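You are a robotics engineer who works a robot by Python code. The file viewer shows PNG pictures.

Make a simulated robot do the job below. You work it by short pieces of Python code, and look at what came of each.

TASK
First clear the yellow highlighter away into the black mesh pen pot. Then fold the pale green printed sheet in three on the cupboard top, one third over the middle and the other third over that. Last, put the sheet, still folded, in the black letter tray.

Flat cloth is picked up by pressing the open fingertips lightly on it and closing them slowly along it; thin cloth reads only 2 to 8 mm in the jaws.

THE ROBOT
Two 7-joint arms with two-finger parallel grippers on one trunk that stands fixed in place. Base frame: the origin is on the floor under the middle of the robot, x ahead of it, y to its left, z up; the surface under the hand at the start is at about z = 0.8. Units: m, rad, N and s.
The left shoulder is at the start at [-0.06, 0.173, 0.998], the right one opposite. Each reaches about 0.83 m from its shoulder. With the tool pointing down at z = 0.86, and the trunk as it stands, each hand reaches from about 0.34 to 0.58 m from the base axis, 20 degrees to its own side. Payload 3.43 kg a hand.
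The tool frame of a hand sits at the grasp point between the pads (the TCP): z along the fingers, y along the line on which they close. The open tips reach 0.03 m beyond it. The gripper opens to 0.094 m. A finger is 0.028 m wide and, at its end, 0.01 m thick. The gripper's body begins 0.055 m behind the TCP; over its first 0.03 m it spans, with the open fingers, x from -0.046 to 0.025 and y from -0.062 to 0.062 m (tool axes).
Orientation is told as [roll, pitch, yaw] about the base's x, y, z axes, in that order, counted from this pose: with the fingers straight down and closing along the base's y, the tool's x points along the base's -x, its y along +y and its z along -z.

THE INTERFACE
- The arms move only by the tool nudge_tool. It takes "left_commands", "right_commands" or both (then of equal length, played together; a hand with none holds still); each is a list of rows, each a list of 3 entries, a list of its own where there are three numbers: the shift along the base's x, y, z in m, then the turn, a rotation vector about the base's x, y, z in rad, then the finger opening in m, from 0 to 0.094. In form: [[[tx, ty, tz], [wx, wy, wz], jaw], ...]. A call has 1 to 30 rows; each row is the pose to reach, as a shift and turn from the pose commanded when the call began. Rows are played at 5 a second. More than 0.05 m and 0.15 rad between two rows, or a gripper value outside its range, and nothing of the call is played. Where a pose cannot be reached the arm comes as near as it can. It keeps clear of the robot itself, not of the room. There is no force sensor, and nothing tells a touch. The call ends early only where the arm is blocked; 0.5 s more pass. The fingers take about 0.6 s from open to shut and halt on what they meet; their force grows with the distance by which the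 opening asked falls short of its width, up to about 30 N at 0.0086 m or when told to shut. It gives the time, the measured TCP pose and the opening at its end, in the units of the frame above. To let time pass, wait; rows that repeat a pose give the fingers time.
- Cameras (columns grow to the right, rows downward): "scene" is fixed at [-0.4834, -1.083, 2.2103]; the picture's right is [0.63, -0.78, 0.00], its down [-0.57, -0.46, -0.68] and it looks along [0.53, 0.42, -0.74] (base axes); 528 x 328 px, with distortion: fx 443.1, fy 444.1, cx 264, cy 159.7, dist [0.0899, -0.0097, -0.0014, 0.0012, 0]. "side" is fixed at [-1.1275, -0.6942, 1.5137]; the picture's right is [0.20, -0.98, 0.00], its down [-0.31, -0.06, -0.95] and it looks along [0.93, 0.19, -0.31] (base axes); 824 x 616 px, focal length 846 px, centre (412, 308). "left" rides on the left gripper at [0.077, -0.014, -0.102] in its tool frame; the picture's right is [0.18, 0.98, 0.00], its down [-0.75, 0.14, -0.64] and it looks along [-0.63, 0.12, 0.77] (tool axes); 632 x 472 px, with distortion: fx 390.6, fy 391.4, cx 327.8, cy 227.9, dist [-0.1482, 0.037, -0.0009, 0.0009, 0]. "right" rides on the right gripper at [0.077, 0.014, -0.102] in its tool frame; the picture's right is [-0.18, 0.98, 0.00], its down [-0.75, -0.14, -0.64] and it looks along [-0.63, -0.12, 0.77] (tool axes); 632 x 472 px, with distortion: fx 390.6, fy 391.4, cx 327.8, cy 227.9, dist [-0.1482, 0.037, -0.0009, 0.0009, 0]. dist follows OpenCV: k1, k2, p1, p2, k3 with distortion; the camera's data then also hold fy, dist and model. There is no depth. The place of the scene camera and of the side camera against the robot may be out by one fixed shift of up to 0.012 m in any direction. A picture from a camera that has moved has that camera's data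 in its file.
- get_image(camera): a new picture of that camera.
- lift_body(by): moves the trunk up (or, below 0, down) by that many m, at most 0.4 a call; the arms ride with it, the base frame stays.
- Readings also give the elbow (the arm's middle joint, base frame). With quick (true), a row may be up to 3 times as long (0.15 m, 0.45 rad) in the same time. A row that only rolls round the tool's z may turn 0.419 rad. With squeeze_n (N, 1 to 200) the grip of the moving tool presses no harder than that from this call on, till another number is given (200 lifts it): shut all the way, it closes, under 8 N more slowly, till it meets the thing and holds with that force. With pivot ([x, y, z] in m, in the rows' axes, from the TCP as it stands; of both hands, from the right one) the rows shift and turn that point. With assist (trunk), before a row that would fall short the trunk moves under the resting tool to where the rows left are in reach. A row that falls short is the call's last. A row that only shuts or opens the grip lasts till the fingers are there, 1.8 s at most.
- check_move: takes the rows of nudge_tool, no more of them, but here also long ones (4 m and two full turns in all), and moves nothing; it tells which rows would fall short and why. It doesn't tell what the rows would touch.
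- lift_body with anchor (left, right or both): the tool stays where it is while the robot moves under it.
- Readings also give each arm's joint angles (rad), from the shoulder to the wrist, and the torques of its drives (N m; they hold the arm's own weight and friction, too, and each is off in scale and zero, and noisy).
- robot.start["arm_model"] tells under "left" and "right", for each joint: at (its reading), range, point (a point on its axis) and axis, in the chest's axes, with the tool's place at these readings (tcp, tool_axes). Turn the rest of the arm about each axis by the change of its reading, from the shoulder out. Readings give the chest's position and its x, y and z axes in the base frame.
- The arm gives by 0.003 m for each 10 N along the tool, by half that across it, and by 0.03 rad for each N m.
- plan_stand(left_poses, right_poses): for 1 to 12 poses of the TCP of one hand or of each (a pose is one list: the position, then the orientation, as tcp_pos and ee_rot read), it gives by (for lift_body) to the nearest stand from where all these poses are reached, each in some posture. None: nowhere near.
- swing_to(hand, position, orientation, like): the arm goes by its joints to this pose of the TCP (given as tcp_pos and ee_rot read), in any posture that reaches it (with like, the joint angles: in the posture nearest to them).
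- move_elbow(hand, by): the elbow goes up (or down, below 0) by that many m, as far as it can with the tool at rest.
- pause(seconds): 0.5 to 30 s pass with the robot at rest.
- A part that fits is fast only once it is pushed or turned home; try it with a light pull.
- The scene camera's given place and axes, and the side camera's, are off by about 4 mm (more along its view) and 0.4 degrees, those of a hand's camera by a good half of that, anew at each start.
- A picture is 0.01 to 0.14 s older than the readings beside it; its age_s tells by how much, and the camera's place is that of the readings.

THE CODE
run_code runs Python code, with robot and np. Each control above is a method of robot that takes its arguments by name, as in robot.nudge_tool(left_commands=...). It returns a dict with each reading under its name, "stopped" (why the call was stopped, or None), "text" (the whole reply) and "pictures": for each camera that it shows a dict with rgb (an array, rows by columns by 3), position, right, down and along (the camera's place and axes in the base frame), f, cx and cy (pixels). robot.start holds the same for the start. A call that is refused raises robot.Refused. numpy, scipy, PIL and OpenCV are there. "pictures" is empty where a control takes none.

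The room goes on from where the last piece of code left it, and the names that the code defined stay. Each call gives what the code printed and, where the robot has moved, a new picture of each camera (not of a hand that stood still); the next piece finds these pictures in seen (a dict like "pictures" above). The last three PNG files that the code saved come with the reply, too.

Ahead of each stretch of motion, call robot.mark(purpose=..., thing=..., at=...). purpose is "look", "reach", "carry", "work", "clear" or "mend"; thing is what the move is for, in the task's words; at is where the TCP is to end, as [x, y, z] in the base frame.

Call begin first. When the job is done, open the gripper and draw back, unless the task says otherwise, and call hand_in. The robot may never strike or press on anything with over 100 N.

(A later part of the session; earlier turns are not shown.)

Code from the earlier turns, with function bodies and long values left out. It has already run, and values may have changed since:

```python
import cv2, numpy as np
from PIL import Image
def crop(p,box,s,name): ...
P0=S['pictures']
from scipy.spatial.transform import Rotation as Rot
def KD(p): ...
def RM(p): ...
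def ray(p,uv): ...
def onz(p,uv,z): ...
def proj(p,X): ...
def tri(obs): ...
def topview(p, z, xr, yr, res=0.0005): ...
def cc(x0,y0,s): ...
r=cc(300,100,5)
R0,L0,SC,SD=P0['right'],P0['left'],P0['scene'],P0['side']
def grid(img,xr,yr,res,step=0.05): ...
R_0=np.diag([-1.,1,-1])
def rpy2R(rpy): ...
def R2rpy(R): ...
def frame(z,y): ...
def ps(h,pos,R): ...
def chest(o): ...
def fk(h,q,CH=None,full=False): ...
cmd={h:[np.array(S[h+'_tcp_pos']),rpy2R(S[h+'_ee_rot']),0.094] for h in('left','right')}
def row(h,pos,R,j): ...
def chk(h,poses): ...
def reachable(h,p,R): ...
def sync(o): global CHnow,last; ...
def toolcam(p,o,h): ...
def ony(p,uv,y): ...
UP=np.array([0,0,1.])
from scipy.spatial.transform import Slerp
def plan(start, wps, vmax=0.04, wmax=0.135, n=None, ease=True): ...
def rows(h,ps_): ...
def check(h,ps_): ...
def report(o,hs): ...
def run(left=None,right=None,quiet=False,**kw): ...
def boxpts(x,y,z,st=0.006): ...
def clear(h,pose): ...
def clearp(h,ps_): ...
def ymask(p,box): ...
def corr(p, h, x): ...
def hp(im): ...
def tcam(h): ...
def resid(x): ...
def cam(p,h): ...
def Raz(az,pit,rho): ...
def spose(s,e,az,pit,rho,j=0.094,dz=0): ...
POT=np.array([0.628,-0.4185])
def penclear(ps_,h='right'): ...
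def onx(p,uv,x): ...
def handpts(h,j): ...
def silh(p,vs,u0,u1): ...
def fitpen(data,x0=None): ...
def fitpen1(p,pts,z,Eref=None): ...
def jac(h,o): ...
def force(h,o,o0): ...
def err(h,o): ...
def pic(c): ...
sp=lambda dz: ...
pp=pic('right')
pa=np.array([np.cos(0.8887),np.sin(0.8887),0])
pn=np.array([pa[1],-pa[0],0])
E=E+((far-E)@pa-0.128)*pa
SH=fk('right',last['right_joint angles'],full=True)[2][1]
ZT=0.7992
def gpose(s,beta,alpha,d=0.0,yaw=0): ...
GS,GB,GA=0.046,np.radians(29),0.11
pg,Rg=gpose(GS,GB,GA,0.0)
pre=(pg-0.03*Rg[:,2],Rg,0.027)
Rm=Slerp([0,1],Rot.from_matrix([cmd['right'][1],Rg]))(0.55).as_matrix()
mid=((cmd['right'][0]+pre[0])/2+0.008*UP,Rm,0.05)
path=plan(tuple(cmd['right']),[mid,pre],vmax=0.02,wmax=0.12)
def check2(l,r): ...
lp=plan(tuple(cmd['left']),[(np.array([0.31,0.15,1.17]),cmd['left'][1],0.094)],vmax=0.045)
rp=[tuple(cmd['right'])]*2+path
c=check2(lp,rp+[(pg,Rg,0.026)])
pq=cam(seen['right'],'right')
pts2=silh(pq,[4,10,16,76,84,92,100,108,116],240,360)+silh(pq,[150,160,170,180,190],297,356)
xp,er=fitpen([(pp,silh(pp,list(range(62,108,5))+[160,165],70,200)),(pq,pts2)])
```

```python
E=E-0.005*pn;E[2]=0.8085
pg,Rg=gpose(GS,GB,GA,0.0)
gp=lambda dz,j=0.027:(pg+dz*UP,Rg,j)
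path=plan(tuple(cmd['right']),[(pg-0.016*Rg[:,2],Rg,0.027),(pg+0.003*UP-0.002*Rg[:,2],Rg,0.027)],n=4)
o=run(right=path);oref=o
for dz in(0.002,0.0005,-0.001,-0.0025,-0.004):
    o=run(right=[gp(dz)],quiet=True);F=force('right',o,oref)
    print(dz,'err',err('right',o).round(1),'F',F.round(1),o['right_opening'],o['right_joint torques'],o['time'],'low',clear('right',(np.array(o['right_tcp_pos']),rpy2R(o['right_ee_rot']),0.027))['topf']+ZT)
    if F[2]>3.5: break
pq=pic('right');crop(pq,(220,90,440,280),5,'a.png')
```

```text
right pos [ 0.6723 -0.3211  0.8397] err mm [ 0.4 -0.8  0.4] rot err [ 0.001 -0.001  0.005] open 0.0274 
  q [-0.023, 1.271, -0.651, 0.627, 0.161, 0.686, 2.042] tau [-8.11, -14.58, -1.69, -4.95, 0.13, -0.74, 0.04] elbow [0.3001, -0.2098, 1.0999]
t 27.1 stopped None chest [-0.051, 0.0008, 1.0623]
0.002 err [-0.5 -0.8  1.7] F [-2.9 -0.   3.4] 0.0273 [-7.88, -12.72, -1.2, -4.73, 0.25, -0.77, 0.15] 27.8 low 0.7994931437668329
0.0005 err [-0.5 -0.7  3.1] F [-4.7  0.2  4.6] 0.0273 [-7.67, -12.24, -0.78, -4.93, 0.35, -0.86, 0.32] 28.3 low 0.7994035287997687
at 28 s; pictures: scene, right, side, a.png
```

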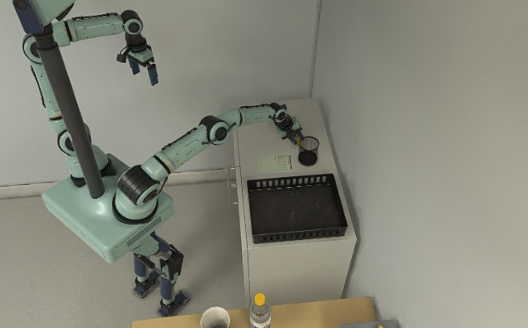

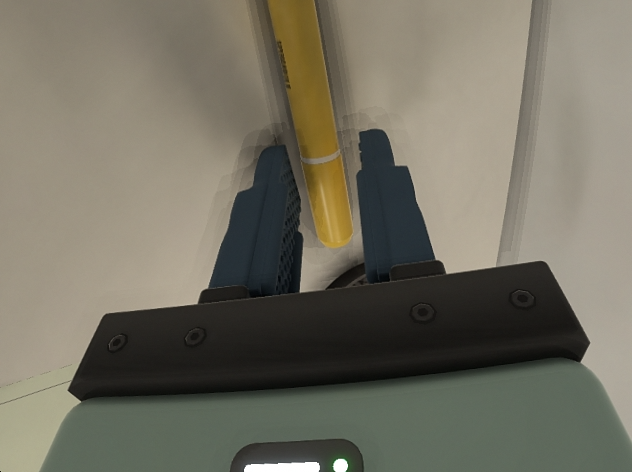

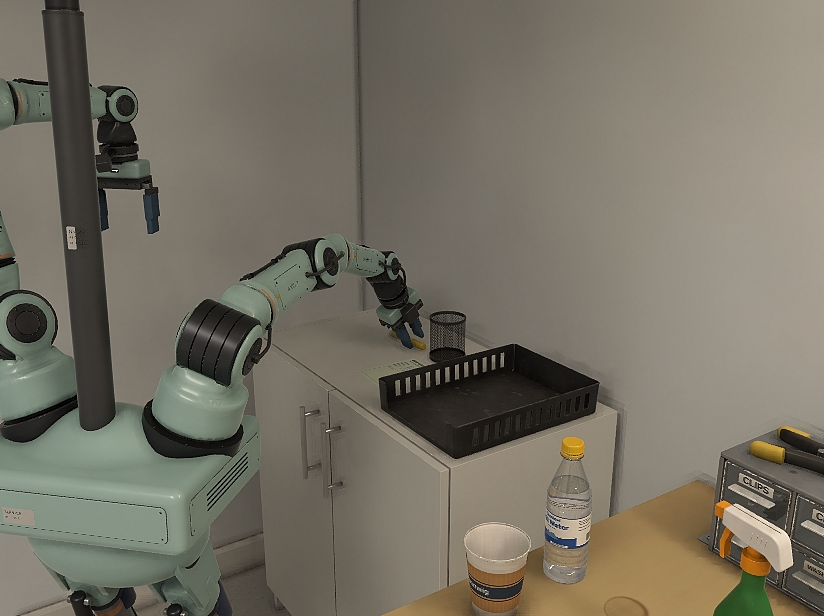

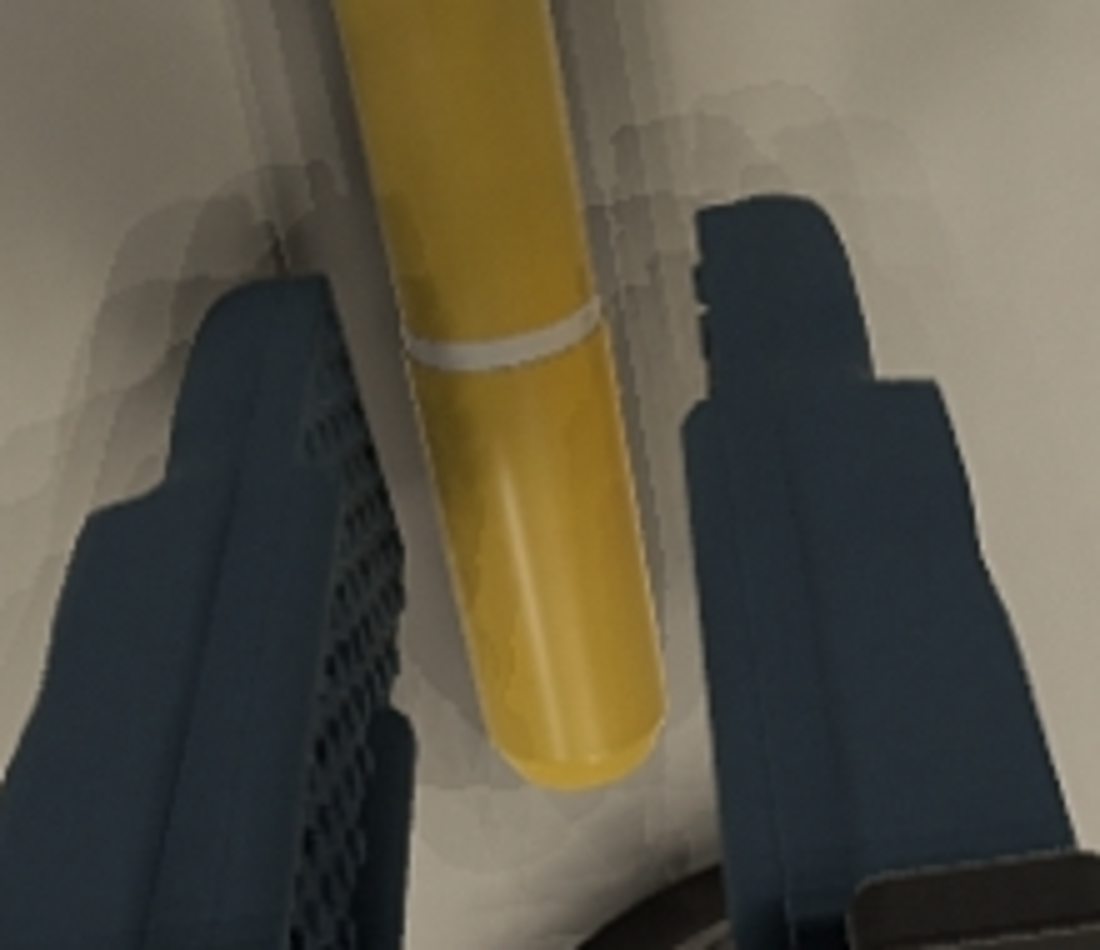

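```python
o=run(right=[gp(0.0,0.02),gp(-0.0003,0.0),gp(-0.0003,0.0),gp(-0.0003,0.0)],squeeze_n=12)
print(force('right',o,oref))
pq=pic('right');crop(pq,(220,90,440,280),5,'a.png')
```

```text
right pos [ 0.6735 -0.321   0.8359] err mm [ 0.7 -0.2  1.6] rot err [-0.001  0.003  0.008] open 0.0158 
  q [-0.01, 1.29, -0.651, 0.592, 0.162, 0.7, 2.044] tau [-7.76, -13.39, -1.1, -4.24, 0.19, -0.5, 0.16] elbow [0.2989, -0.2118, 1.0909]
t 29.7 stopped None chest [-0.0511, 0.0002, 1.0619]
[ 0.3868 -0.3938  1.7071]
at 30 s; pictures: scene, right, side, a.png
```

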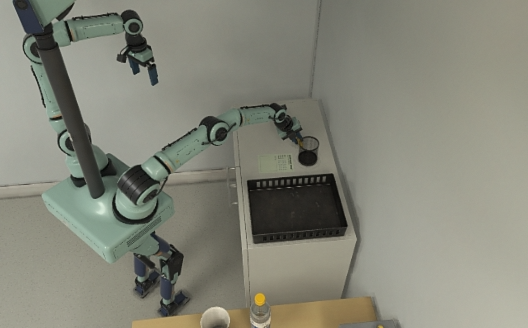

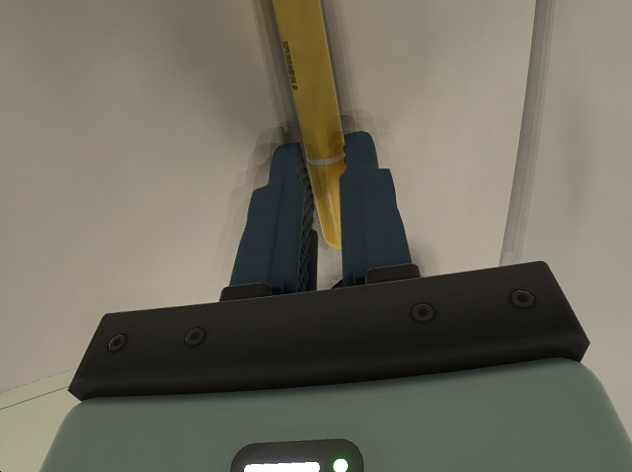

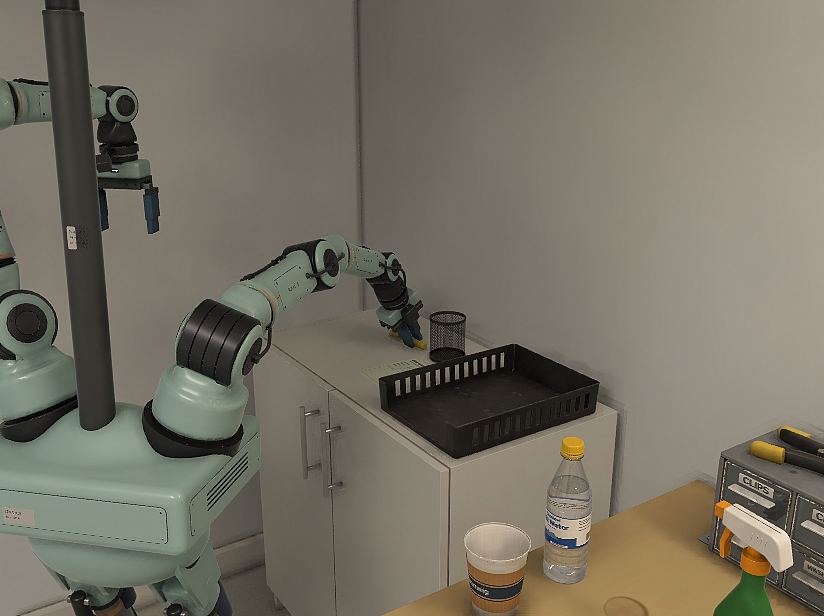

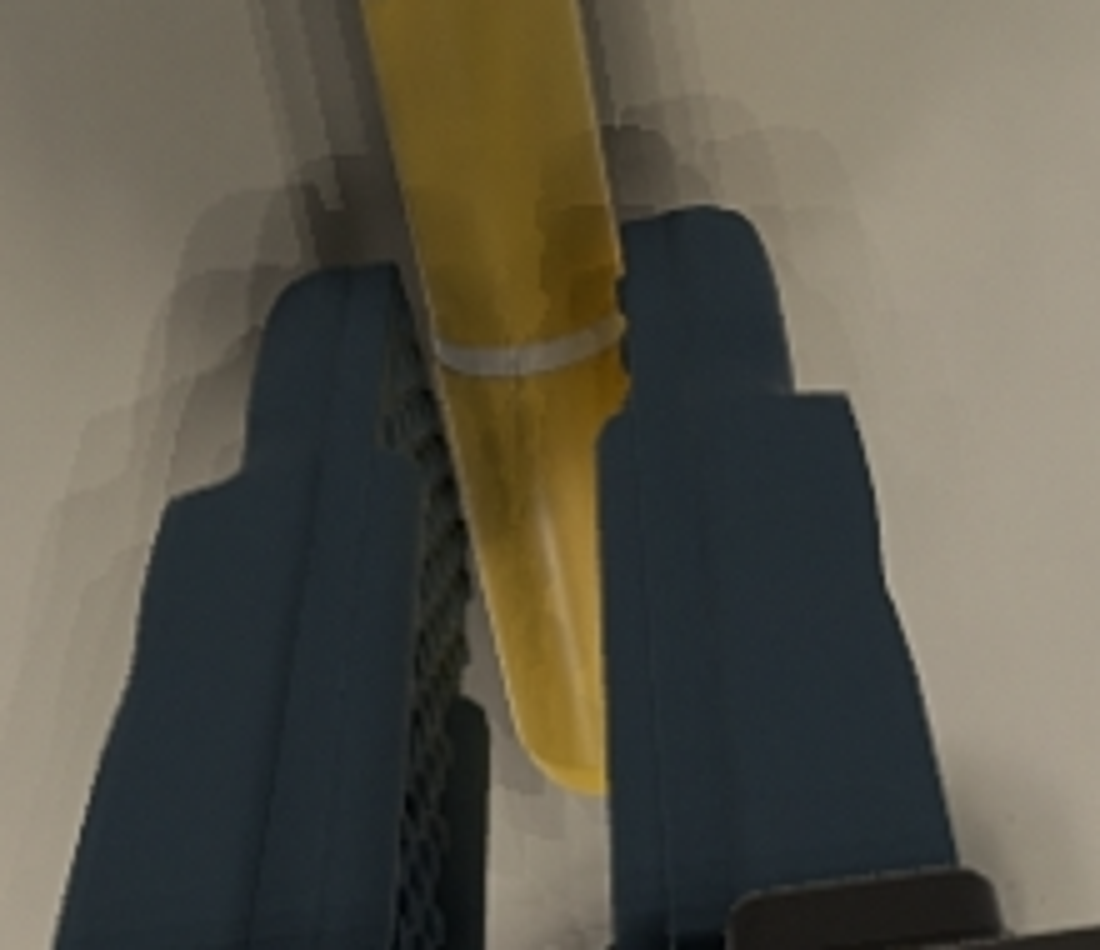

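```python
ZT=0.800
ph,Rh_=np.array(last['right_tcp_pos']),rpy2R(last['right_ee_rot'])
Gt=Rh_.T@(E+GS*pa-ph);dt=Rh_.T@pa;print(Gt,dt)
Gt=np.array([0,0,0.0305])
def potshell(W):
    dr=abs(np.linalg.norm(W[:,:2]-POT,axis=1)-0.0395)-0.0015;dz=np.maximum(W[:,2]-(ZT+0.101),0)
    return float(np.min(np.hypot(np.maximum(dr,0),dz)))
def penpts(p): return (Gt+np.linspace(-0.04,0.083,30)[:,None]*dt)@p[1].T+p[0]
az=np.radians(-32);ad=np.array([np.cos(az),np.sin(az),0])
Rp=Raz(az,np.radians(29),-np.pi/2);dw=Rp@dt;print('pen dir',dw)
def ppose(off,z,j=0.0): return (np.array([*POT,z])+off*ad-Rp@Gt,Rp,j)
fin=ppose(0.013,0.895);over=ppose(0.028,0.995)
for p in(fin,over,(fin[0],fin[1],0.032)):
    W=np.vstack(handpts('right',max(p[2],0.016)))@p[1].T+p[0];print(potshell(W),potshell(penpts(p))-0.008,penpts(p)[-1],clear('right',p))
sl=Slerp([0,1],Rot.from_matrix([Rg,Rp]))
def viaG(G,t): R=sl(t).as_matrix();return (np.array(G)-R@Gt,R,0.0)
G0=E+GS*pa
wps=[viaG(G0+[-0.006,0.006,0.025],0.0),viaG(G0+[-0.02,0.005,0.12],0.3),viaG([0.655,-0.385,0.995],0.8),over]
path=plan(tuple(cmd['right']),wps,vmax=0.022,wmax=0.11)
print(len(path),clearp('right',path),min(potshell(penpts(p)) for p in path)-0.008,min(penpts(p)[:,2].min() for p in path),check('right',path+[fin]))
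```

```text
[-0.0004 -0.0012  0.0308] [0.9937 0.0077 0.1115]
pen dir [-0.3218  0.2102 -0.9232]
0.0008387004263832321 0.011092464532107705 [ 0.6123 -0.4079  0.8184] {'potf': np.float64(-0.018002271089828437), 'trayf': np.float64(0.1278771541569241), 'topf': np.float64(0.08299772891017154), 'potb': np.float64(0.03544212017822541), 'trayb': np.float64(0.08315291917776987), 'topb': np.float64(0.060614870749554406)}
0.08266873674093632 0.030228445838916956 [ 0.625  -0.4159  0.9184] {'potf': np.float64(0.08199772891017154), 'trayf': np.float64(0.182543822373043), 'topf': np.float64(0.18299772891017152), 'potb': np.float64(0.10427238791601658), 'trayb': np.float64(0.14317802171567748), 'topb': np.float64(0.16061487074955427)}
0.0 0.011092464532107705 [ 0.6123 -0.4079  0.8184] {'potf': np.float64(-0.018002271089828437), 'trayf': np.float64(0.11355317959672799), 'topf': np.float64(0.08299772891017154), 'potb': np.float64(0.03544212017822541), 'trayb': np.float64(0.08315291917776987), 'topb': np.float64(0.060614870749554406)}
20 {'potf': 0.0503, 'trayf': 0.1825, 'topf': 0.0118, 'potb': 0.0191, 'trayb': 0.1432, 'topb': 0.0591} 0.014035376950571572 0.8174505306779652 every row is in reach
at 30 s; pictures: scene, side
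```

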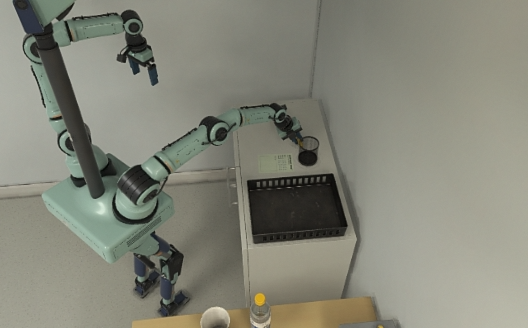

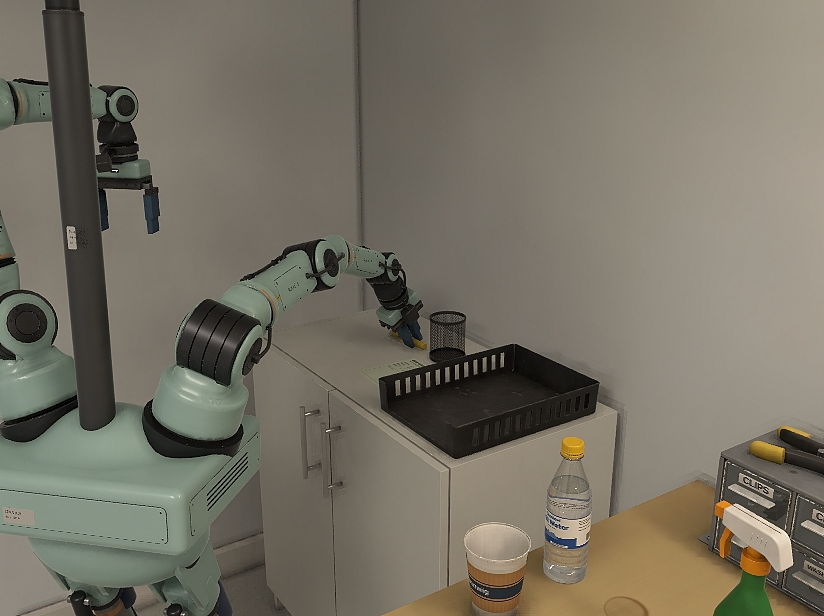

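```python
robot.mark(purpose='carry',thing='yellow highlighter into the pen pot',at=[float(x) for x in ppose(0.013,0.906)[0]])
s0=silh(pq,[10,60,100],240,360)
o=run(right=path[:3]);s1=silh(pic('right'),[10,60,100],240,360);print(np.array(s0).T[0],np.array(s1).T[0])
if o['right_opening']>0.013 and np.abs(np.array(s0)-np.array(s1)).max()<12:
    o=run(right=path[3:])
```

```text
right pos [ 0.6625 -0.3148  0.8835] err mm [ 0.1 -1.7  0.5] rot err [ 0.    -0.     0.001] open 0.0158 
  q [-0.127, 1.154, -0.695, 0.796, 0.101, 0.658, 1.984] tau [-8.92, -13.92, -2.05, -5.19, 0.02, -0.63, 0.09] elbow [0.2921, -0.1937, 1.1421]
t 30.8 stopped None chest [-0.0509, 0.0001, 1.0619]
[274.6487 319.6455 286.2046 328.8971 294.2331 335.5221] [274.4162 320.1219 286.0535 328.8065 294.4421 335.5824]
right pos [ 0.6291 -0.4199  1.0109] err mm [-0.  -0.7  1.1] rot err [0.001 0.002 0.003] open 0.0158 
  q [-0.363, 0.904, -1.061, 1.386, -0.646, -0.089, 1.145] tau [-7.63, -10.12, -4.74, -4.85, 0.4, -0.64, 0.09] elbow [0.2499, -0.1794, 1.2379]
t 34.5 stopped None chest [-0.0509, -0.0, 1.0619]
at 34 s; pictures: scene, right, side
```

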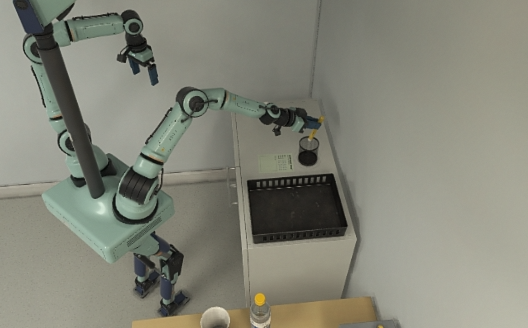

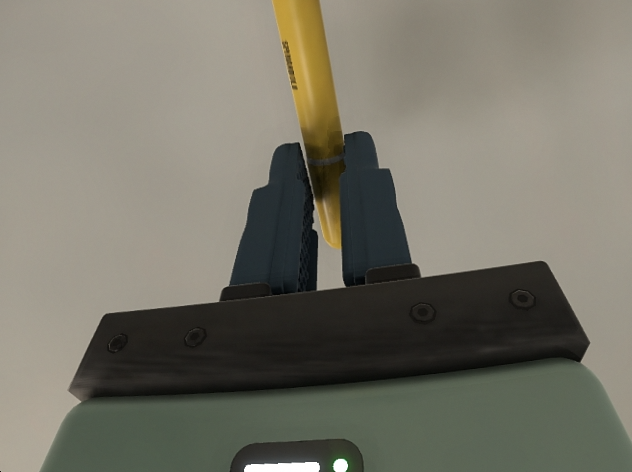

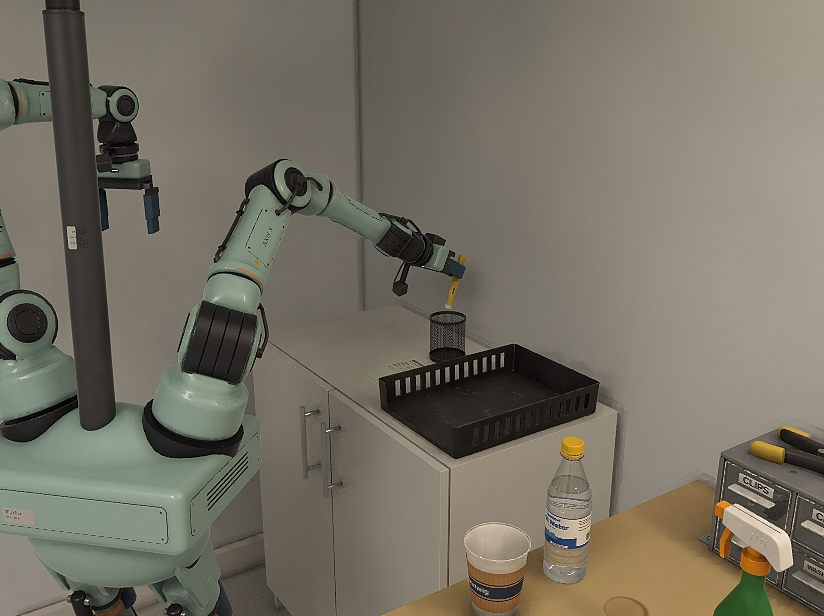

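```python
fin=ppose(0.014,0.9035)
W=np.vstack(handpts('right',0.03))@fin[1].T+fin[0];print(potshell(W))
path=plan(tuple(cmd['right']),[fin],vmax=0.022)
o=run(right=path+[fin,(fin[0],fin[1],0.032),(fin[0],fin[1],0.032)],squeeze_n=200)
```

```text
0.004324712971975031
right pos [ 0.6186 -0.4132  0.9189] err mm [ 1.3 -1.4  0.6] rot err [0.002 0.002 0.004] open 0.0316 
  q [-0.384, 1.211, -1.258, 1.463, -0.454, -0.316, 1.271] tau [-7.46, -11.38, -7.0, -3.07, 0.52, -0.42, 0.16] elbow [0.2824, -0.1315, 1.1663]
t 36.7 stopped None chest [-0.0495, 0.0002, 1.0628]
at 37 s; pictures: scene, right, side
```

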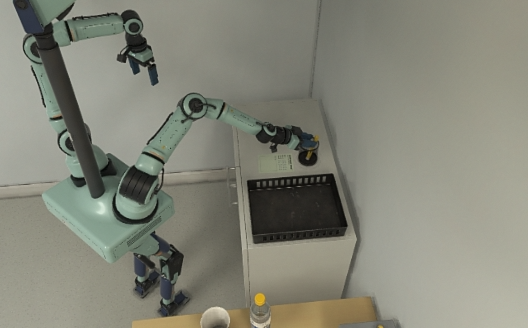

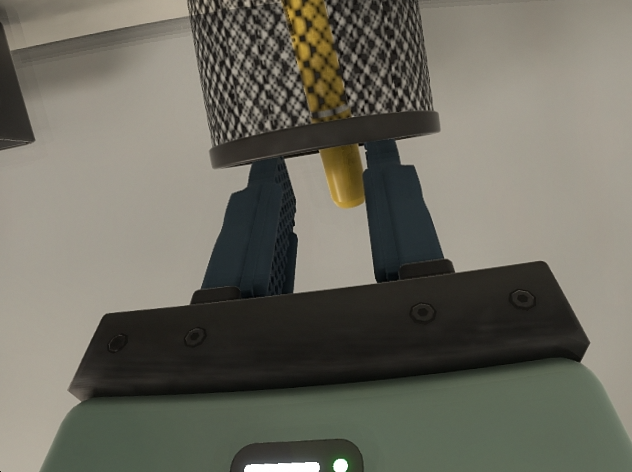

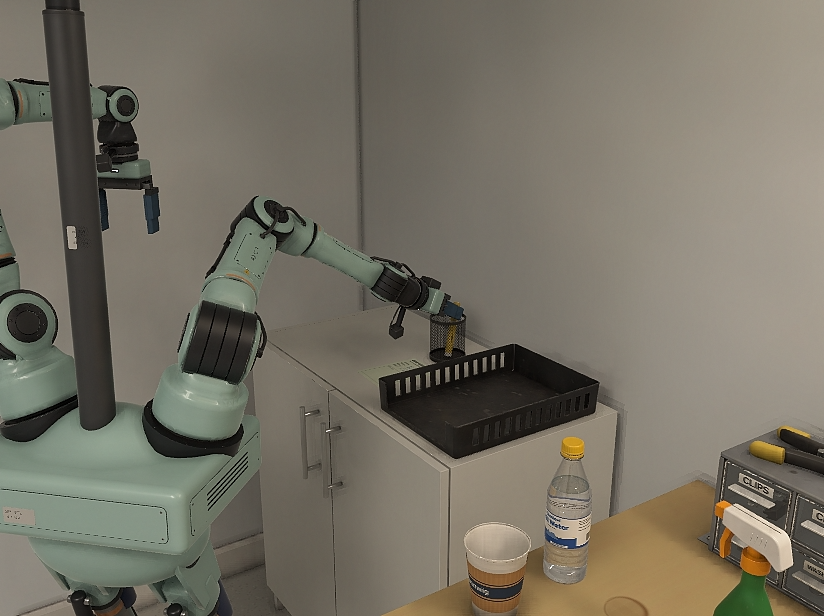

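```python
crop(P0['right'],(430,30,600,200),6,'a.png');crop(P0['left'],(100,40,220,160),8,'b.png');crop(P0['side'],(300,370,470,490),7,'c.png')
```

```text
at 37 s; pictures: a.png, b.png, c.png
```

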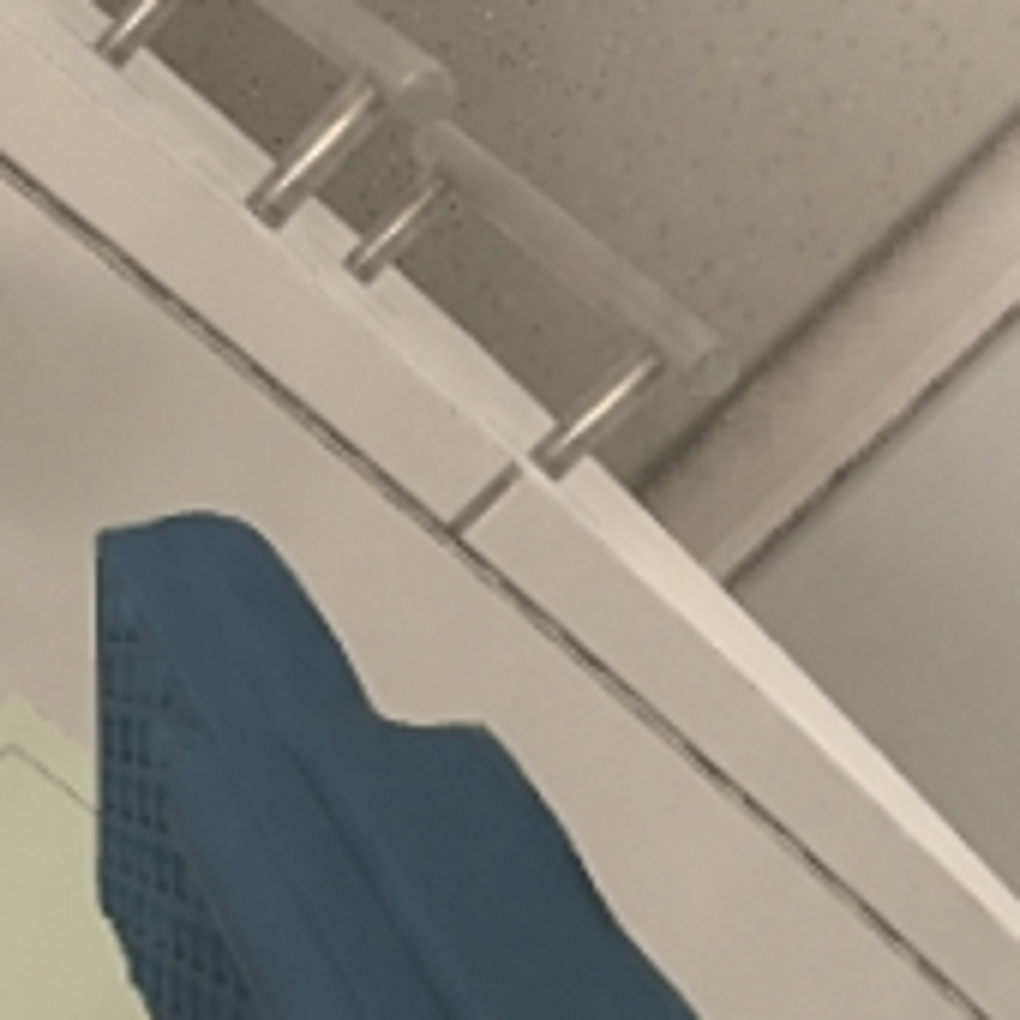

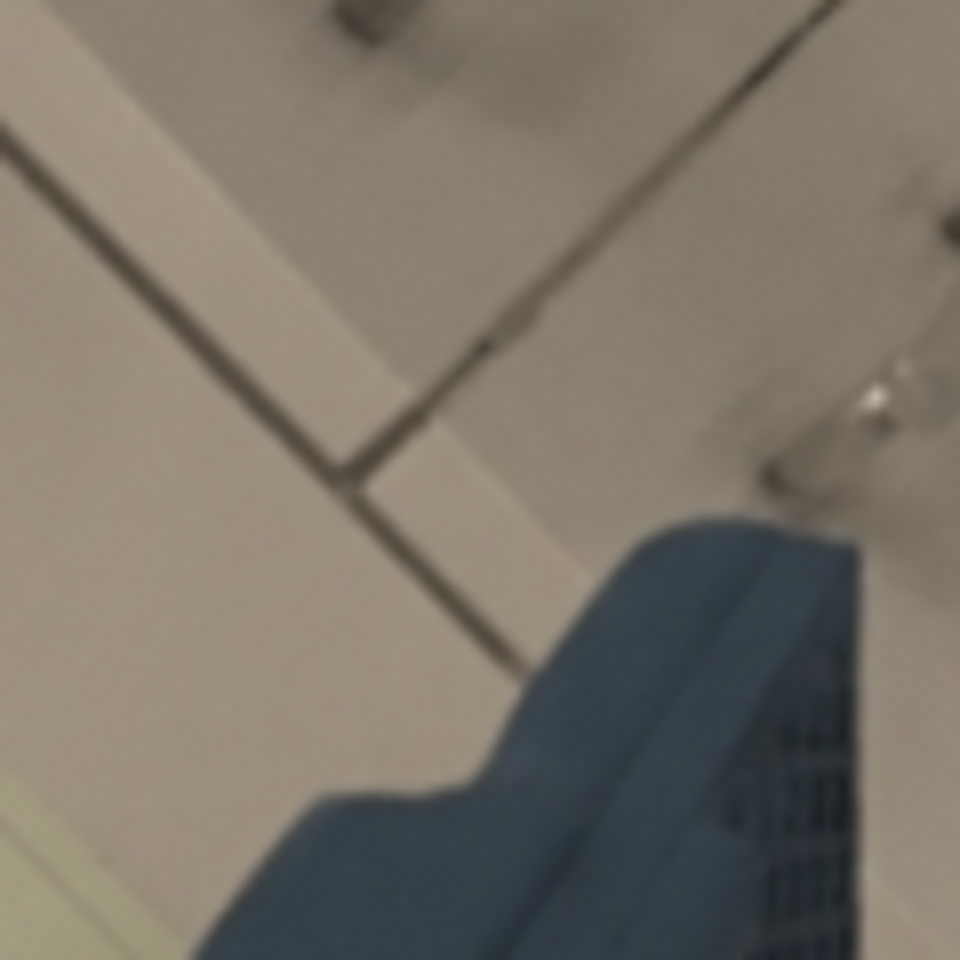

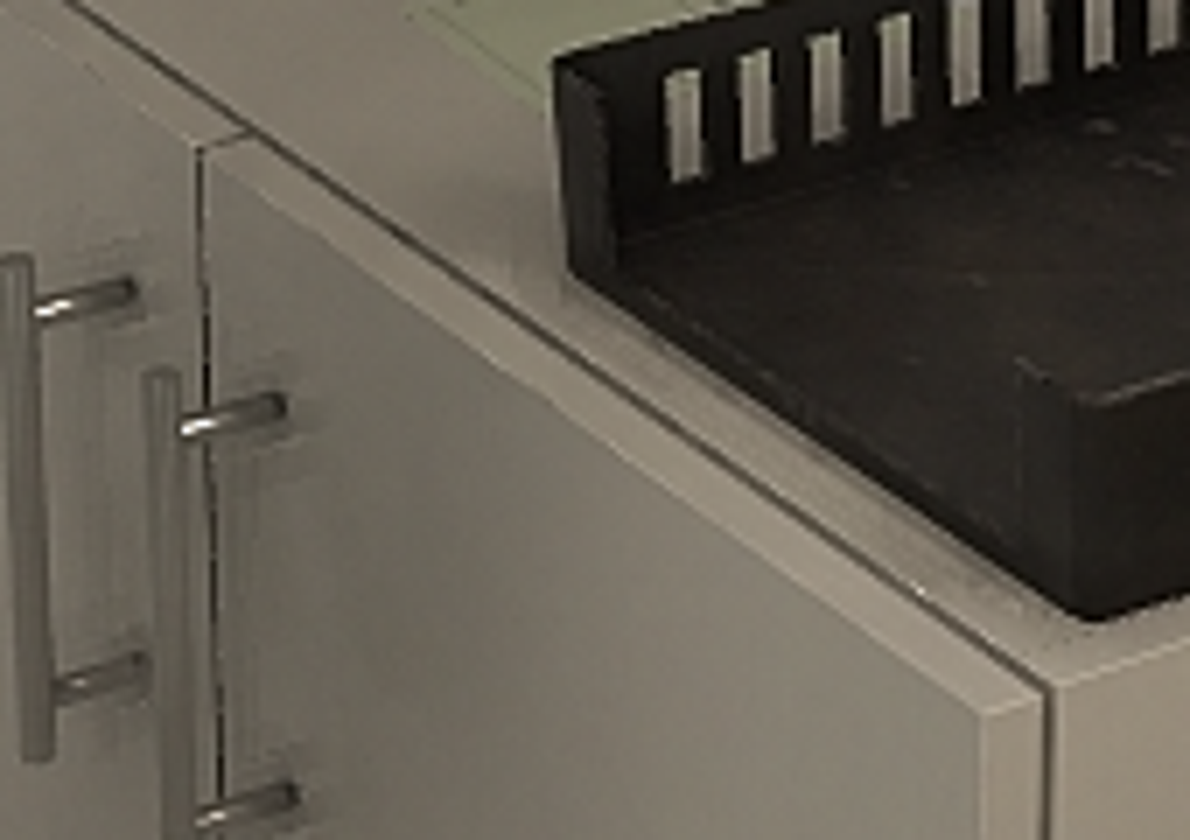

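```python
r_=cc(430,30,6);l_=cc(100,40,8);s_=cc(300,370,7)
Rc,Lc=cam(P0['right'],'right'),cam(P0['left'],'left')
print('gap junction',tri([(Rc,r_(455,535)),(Lc,l_(345,482))]),'outer',tri([(Rc,r_(520,465)),(Lc,l_(425,405))]))
A=[onz(Rc,r_(*uv),0.7995) for uv in[(0,157),(455,535),(985,1018)]];print(A)
d=A[2]-A[0];print('edge az',np.degrees(np.arctan2(d[1],d[0])))
B=[onz(Lc,l_(*uv),0.7995) for uv in[(0,133),(345,482),(525,675)]];d=B[2]-B[0];print(B,np.degrees(np.arctan2(d[1],d[0])))
print('far',onz(Lc,(320,276),0.7995))
print('side',[onz(SD,s_(*uv),0.8085) for uv in[(250,133),(200,147),(1047,692),(985,715),(1058,688)]])
print('handle',tri([(Rc,r_(548,463)),(Lc,l_(770,478))]),tri([(Rc,r_(268,212)),(Lc,l_(362,25))]),tri([(Rc,r_(712,368)),(SD,s_(15,258))]))
```

```text
gap junction (array([ 0.4171, -0.2195,  0.7965]), [0.0001, 0.0001]) outer (array([ 0.4044, -0.2073,  0.7955]), [0.0002, 0.0002])
[array([ 0.3302, -0.3067,  0.7995]), array([ 0.4156, -0.2208,  0.7995]), array([ 0.5568, -0.0802,  0.7995])]
edge az 45.000774701190025
[array([ 0.3717, -0.2627,  0.7995]), array([ 0.4155, -0.2182,  0.7995]), array([ 0.4418, -0.1937,  0.7995])] 44.59127180895795
far [0.6586 0.0263 0.7995]
side [array([ 0.4181, -0.2198,  0.8085]), array([ 0.4054, -0.2083,  0.8085]), array([ 0.1338, -0.5031,  0.8085]), array([ 0.1198, -0.4903,  0.8085]), array([ 0.1363, -0.5054,  0.8085])]
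handle (array([ 0.4347, -0.1749,  0.7356]), [0.0, 0.0]) (array([ 0.3718, -0.2385,  0.7325]), [0.0006, 0.0006]) (array([ 0.403 , -0.1532,  0.7676]), [0.0029, 0.0029])
at 37 s; pictures: none, as the robot has not moved
```

```python
CU=np.array([1,-1,0])/np.sqrt(2);CV=np.array([1,1,0])/np.sqrt(2);OC=np.array([0.416,-0.220,0])
def W_(a,b,z): return OC+a*CU+b*CV+z*UP
def AB(p): p=np.array(p);return np.stack([(p-OC)@CU,(p-OC)@CV,p[...,2]],-1)
TRAY0=np.array([0.340,-0.333,0])
def clear(h,pose):
    F,B=handpts(h,pose[2]);res={}
    sd=lambda D:np.min(np.where((D<0).all(1),D.max(1),np.linalg.norm(np.maximum(D,0),axis=1)))
    for nm,X in(('f',F),('b',B)):
        W=X@pose[1].T+pose[0];a,b,z=AB(W).T
        res['pot'+nm]=sd(np.stack([np.linalg.norm(W[:,:2]-POT,axis=1)-0.041,z-(ZT+0.101)],1))
        res['tray'+nm]=sd(np.stack([np.maximum(0.026-a,a-0.368),np.maximum(b+0.134,-0.384-b),z-(ZT+0.067)],1))
        res['top'+nm]=sd(np.stack([-0.018-a,z-ZT],1))
        res['hdl'+nm]=sd(np.stack([-0.063-a,abs(abs(b)-0.045)-0.007,z-0.768],1))
    return res
def abview(p,z,ar,br,res=0.00025,step=0.01):
    A,B=np.meshgrid(np.arange(ar[1],ar[0],-res),np.arange(br[1],br[0],-res),indexing='ij')
    pts=OC+A.reshape(-1,1)*CU+B.reshape(-1,1)*CV+z*UP
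    K,D=KD(p);Xc=(pts-p['position'])@RM(p).T
    x=Xc[:,0]/Xc[:,2];y=Xc[:,1]/Xc[:,2];r2=x*x+y*y;k=1+D[0]*r2+D[1]*r2*r2
    u=(x*k+2*D[2]*x*y+D[3]*(r2+2*x*x))*K[0,0]+K[0,2];v=(y*k+D[2]*(r2+2*y*y)+2*D[3]*x*y)*K[1,1]+K[1,2]
    u[(Xc[:,2]<=0.005)|(r2>2.0)]=-10
    img=cv2.remap(p['rgb'],u.reshape(A.shape).astype(np.float32),v.reshape(A.shape).astype(np.float32),cv2.INTER_CUBIC)
    for a in np.arange(np.ceil(ar[0]/step)*step,ar[1],step):
        for b in np.arange(np.ceil(br[0]/step)*step,br[1],step):
            cv2.circle(img,(int(round((br[1]-b)/res)),int(round((ar[1]-a)/res))),1,(255,0,0),-1)
    for a in np.arange(np.ceil(ar[0]/(2*step))*2*step,ar[1],2*step): cv2.putText(img,'%.0f'%(a*1000),(2,int((ar[1]-a)/res)+4),0,0.45,(255,255,0),1)
    for b in np.arange(np.ceil(br[0]/(2*step))*2*step,br[1],2*step): cv2.putText(img,'%.0f'%(b*1000),(int((br[1]-b)/res)-10,12),0,0.45,(255,255,0),1)
    return img
def save(img,n): Image.fromarray(img).save(n)
def yawR(y): return Rot.from_rotvec([0,0,y]).as_matrix()@R_0
for uv in[(664,227),(272,607),(540,773)]: print(AB(onz(Rc,r(*uv),0.7995)))
shc=np.array([0.1515,0.0025]);sha=np.radians(-2.7)   # sheet centre (a,b) and turn of its long axis from a
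su=np.cos(sha)*CU+np.sin(sha)*CV;sv=np.cross(UP,su)
Rs=yawR(np.radians(45)+sha)
hov=(W_(*shc,ZT+0.03+0.04)+0.018*sv,Rs,0.07)
p0,R0s,_=cmd['right']
sl=Slerp([0,1],Rot.from_matrix([R0s,Rs]))
wps=[(p0-0.04*R0s[:,2]+0.012*UP,R0s,0.034),(np.array([0.555,-0.35,0.945]),sl(0.45).as_matrix(),0.055),hov]
path=plan(tuple(cmd['right']),wps,vmax=0.025,wmax=0.13)
c=check('right',path+[(hov[0]-0.043*UP,Rs,0.07)]);print(len(path),clearp('right',path[2:]),[round(potshell(np.vstack(handpts('right',p[2]))@p[1].T+p[0]),4) for p in path[:5]],c)
```

```text
[ 0.0761 -0.0473  0.7995]
[ 0.2226 -0.0547  0.7995]
[0.228  0.0486 0.7995]
17 {'potf': 0.0208, 'trayf': 0.1209, 'topf': 0.04, 'hdlf': 0.072, 'potb': 0.0427, 'trayb': 0.0873, 'topb': 0.1037, 'hdlb': 0.1365} [0.0105, 0.0188, 0.0208, 0.0218, 0.0245] every row is in reach
at 37 s; pictures: scene, side
```

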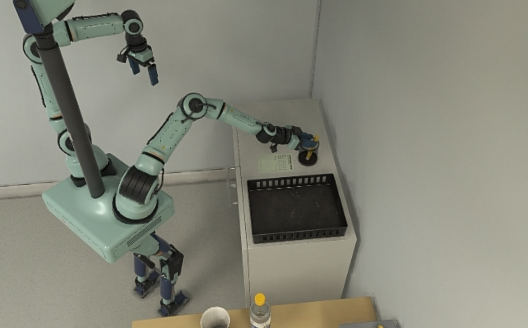

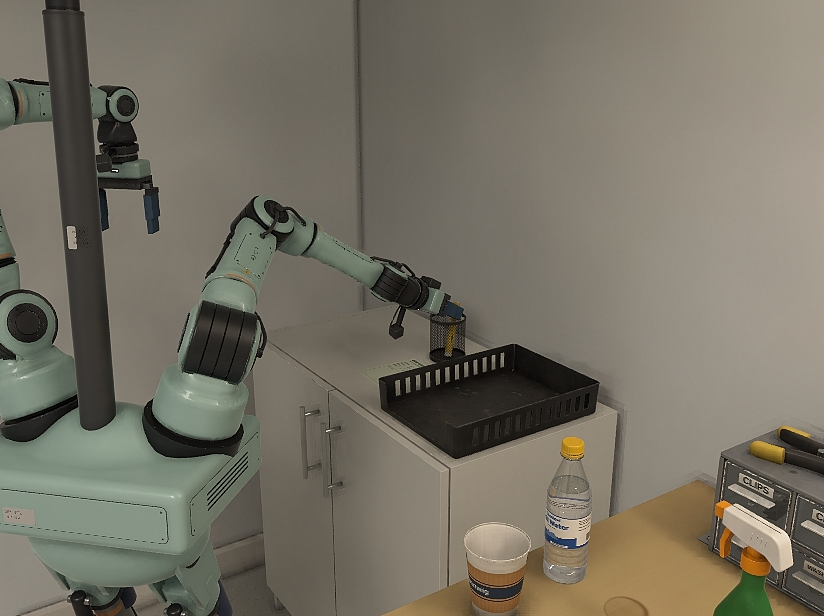

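```python
robot.mark(purpose='reach',thing='pale green printed sheet',at=[float(x) for x in hov[0]-0.04*UP])
o=run(right=path)
pr=cam(seen['right'] if False else robot.get_image(camera='right')['pictures']['right'],'right')
save(abview(pr,0.800,(0.05,0.26),(-0.09,0.09),0.0002),'a.png')
```

```text
right pos [ 0.5379 -0.3146  0.8705] err mm [-0.3 -1.4  0.5] rot err [-0.006  0.003  0.004] open 0.0698 
  q [-0.243, 1.161, -1.133, 1.009, -2.41, -1.194, 1.813] tau [-8.2, -12.87, -4.85, -3.09, 0.21, -0.07, 0.08] elbow [0.2877, -0.1738, 1.162]
t 41.0 stopped None chest [-0.0498, 0.0002, 1.0626]
at 41 s; pictures: scene, right, side, a.png
```

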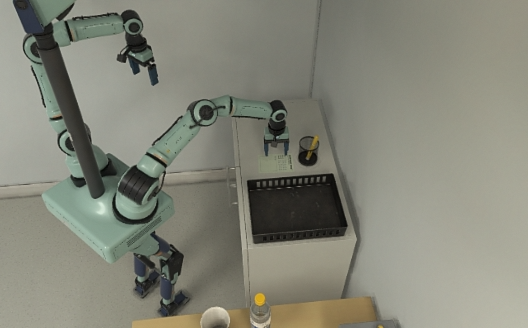

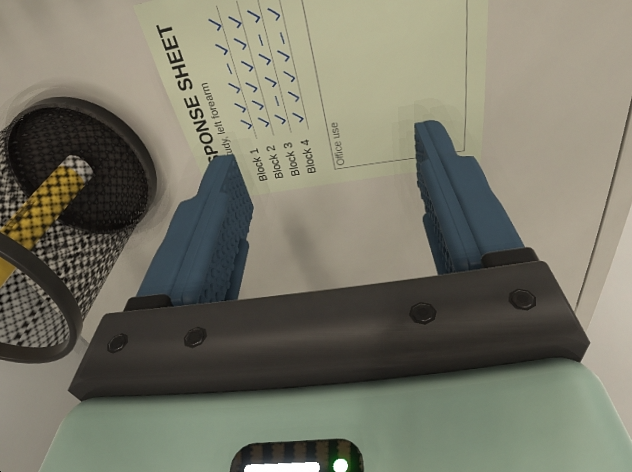

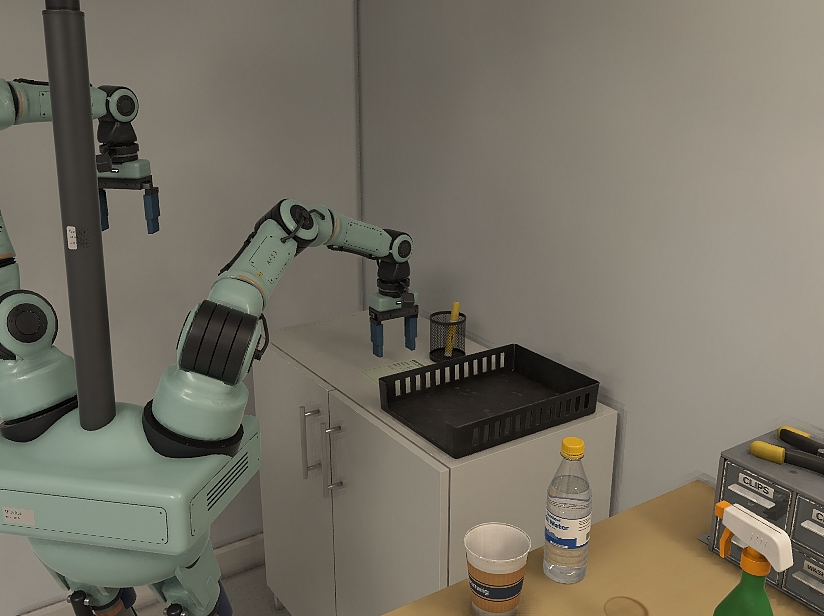

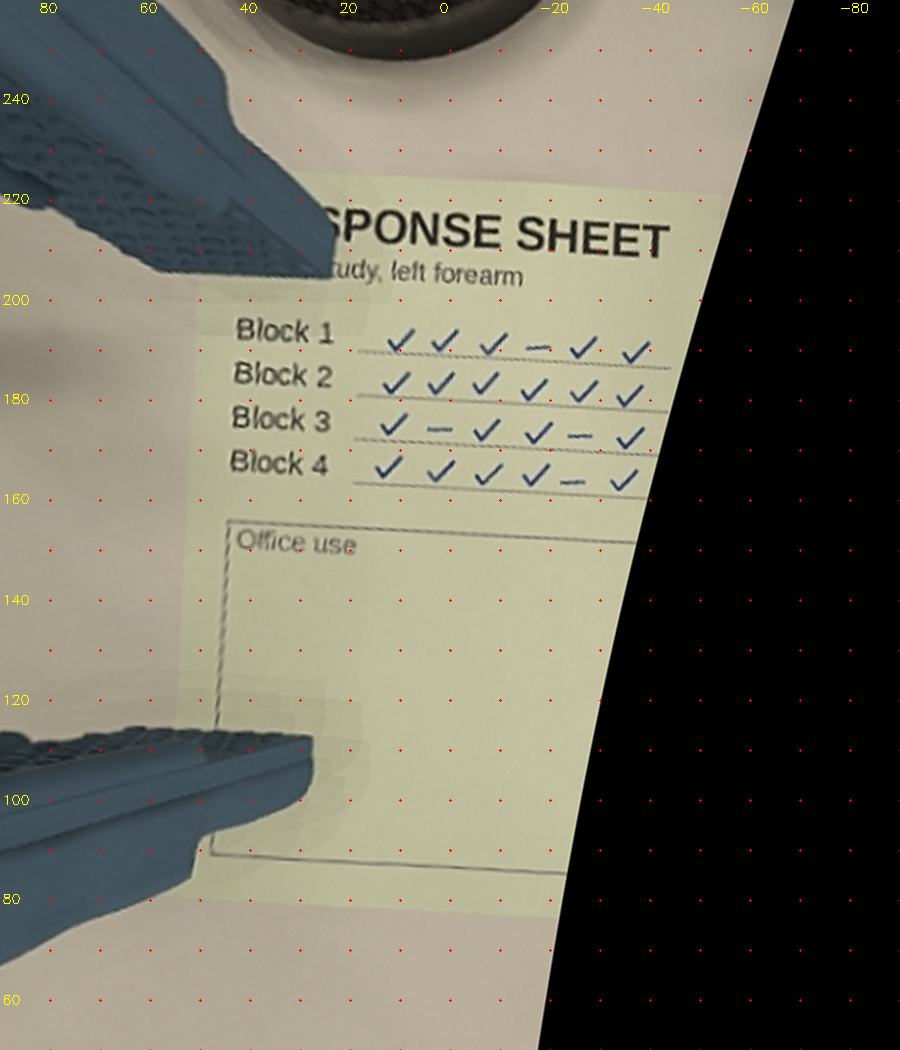

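```python
PS0=pr
shc=np.array([0.151,-0.0005]);sha=np.radians(-2.9)
su=np.cos(sha)*CU+np.sin(sha)*CV;sv=np.cross(UP,su)
Rs=Rot.from_rotvec([0.003,-0.002,0]).as_matrix()@yawR(np.radians(45)+sha)
pc=W_(*shc,0.83)-0.019*sv
tp=lambda dz:(pc+dz*UP,Rs,0.07)
def touch(h,fn,dzs,Fmin,oref):
    for dz in dzs:
        o=run(**{h:[fn(dz)]},quiet=True);F=force(h,o,oref)
        print(dz,'z',o[h+'_tcp_pos'][2],'err',err(h,o).round(1),'rot',Rot.from_matrix(rpy2R(o[h+'_ee_rot'])@cmd[h][1].T).as_rotvec().round(3),'F',F.round(1),o[h+'_opening'],o['time'])
        if F[2]>Fmin: break
    return o
o=run(right=plan(tuple(cmd['right']),[(pc+0.016*UP+0.003*sv,Rs,0.07),tp(0.0035)],n=5));oref=o
o=touch('right',tp,[0.0,-0.002,-0.004,-0.0055],6,oref)
pr=pic('right');save(abview(pr,0.800,(0.05,0.26),(-0.09,0.09),0.0002),'a.png')
```

```text
right pos [ 0.5092 -0.3399  0.8336] err mm [ 0.9 -0.   0.1] rot err [-0.    -0.004 -0.002] open 0.0698 
  q [-0.225, 1.147, -1.11, 1.182, -2.367, -1.056, 1.686] tau [-7.96, -12.16, -4.43, -3.36, 0.26, -0.06, 0.1] elbow [0.2847, -0.1787, 1.1637]
t 42.4 stopped None chest [-0.0498, 0.0002, 1.0626]
0.0 z 0.8314 err [ 0.5 -0.2  1.4] rot [-0.    -0.004 -0.002] F [-1.3  1.1  1.3] 0.0698 42.9
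-0.002 z 0.8313 err [ 0.4 -0.2  3.3] rot [-0.    -0.004 -0.002] F [-1.9  1.3  4.9] 0.0698 43.2
-0.004 z 0.8313 err [ 0.4 -0.2  5.3] rot [-0.    -0.001 -0.002] F [-1.5  1.6  8.6] 0.0698 43.6
at 44 s; pictures: scene, right, side, a.png
```

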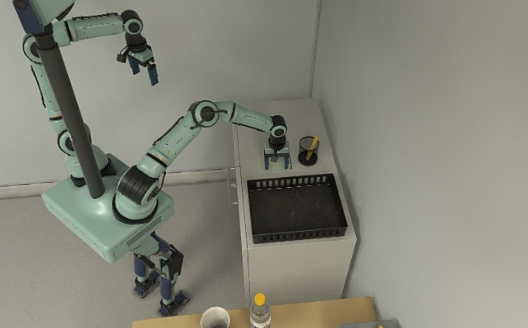

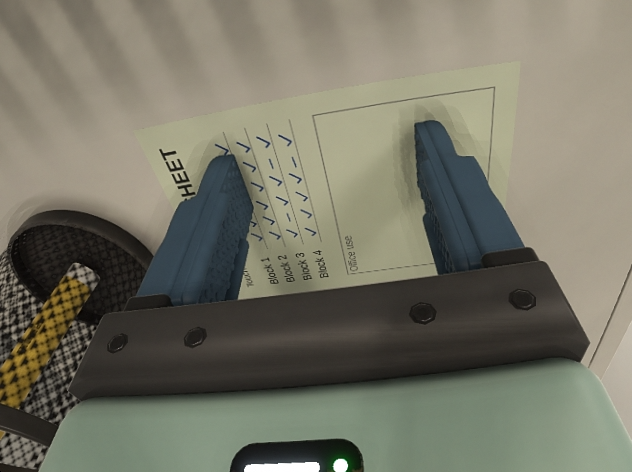

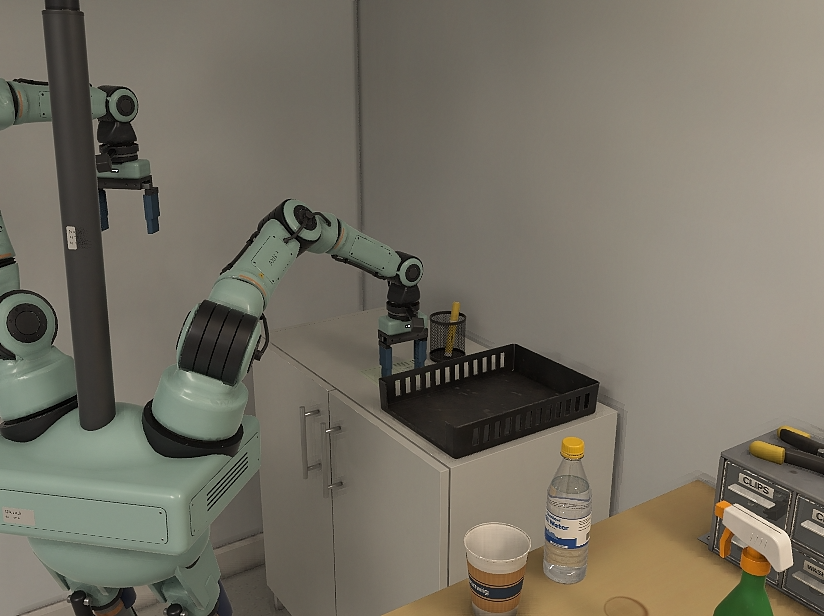

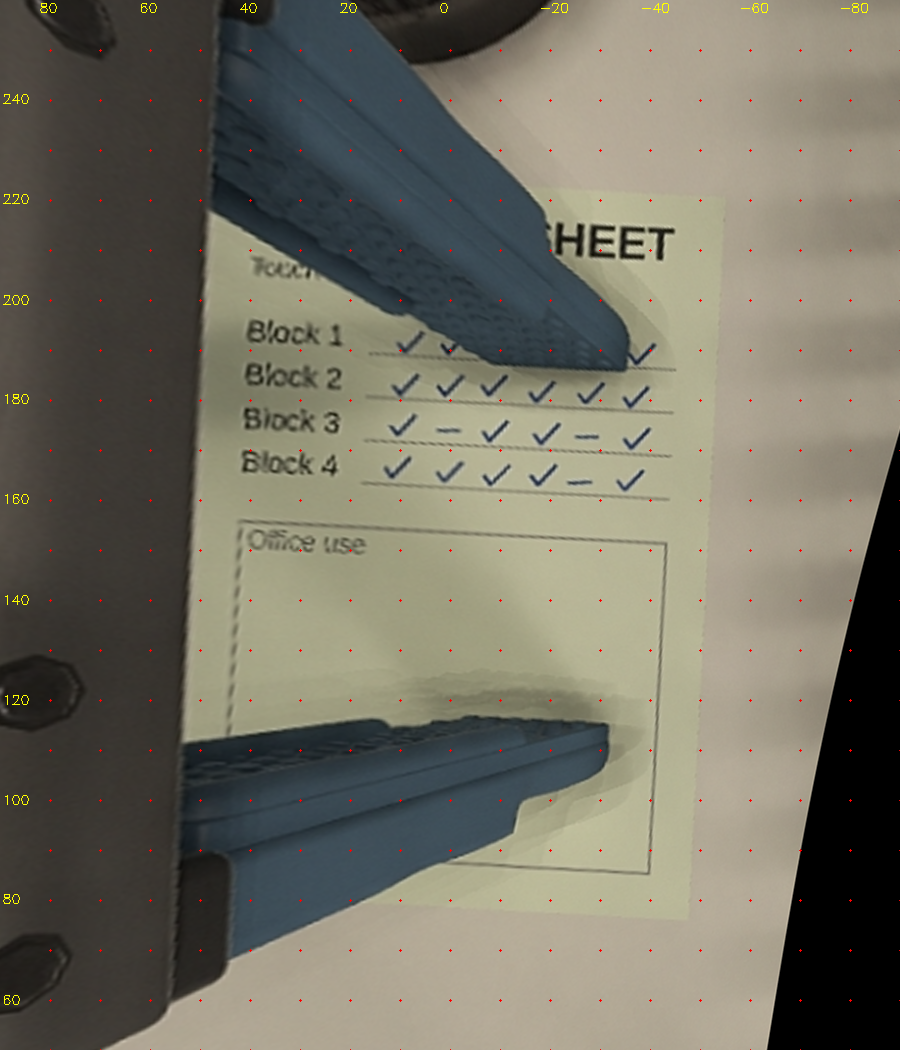

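```python
PS1=pr
BC=0.14
c0=W_(*shc,0.827);c1=W_(0.0150,BC,0.827);th1=np.radians(90)-sha
def slide(t):
    c=c0+(c1-c0)*t+0.012*np.sin(np.pi*t)*CV;Rz=Rot.from_rotvec([0,0,th1*np.clip(t*1.05-0.02,0,1)]).as_matrix()
    return (c+Rz@(-0.019*sv),Rz@Rs,0.07)
path=[slide(t) for t in np.linspace(0,1,19)[1:]]
print(check('right',path),clearp('right',path))
robot.mark(purpose='work',thing='pale green sheet: slide and turn it to the front edge for folding',at=[float(x) for x in path[-1][0]])
o=run(right=[slide(0.025)]+path[:5])
print(force('right',o,oref))
```

```text
every row is in reach {'potf': 0.0558, 'trayf': 0.1087, 'topf': -0.0031, 'hdlf': 0.0289, 'potb': 0.0438, 'trayb': 0.0512, 'topb': 0.0819, 'hdlb': 0.1139}
right pos [ 0.5225 -0.2856  0.8304] err mm [ 0.  -1.8  3.4] rot err [-0.004  0.001 -0.001] open 0.0698 
  q [-0.293, 1.147, -1.016, 1.18, -2.47, -1.019, 1.398] tau [-7.45, -9.76, -2.08, -2.91, 0.38, -0.13, 0.12] elbow [0.2842, -0.1558, 1.1686]
t 45.3 stopped None chest [-0.0496, -0.0005, 1.063]
[-1.4235 -1.5298  5.972 ]
at 45 s; pictures: scene, right, side
```

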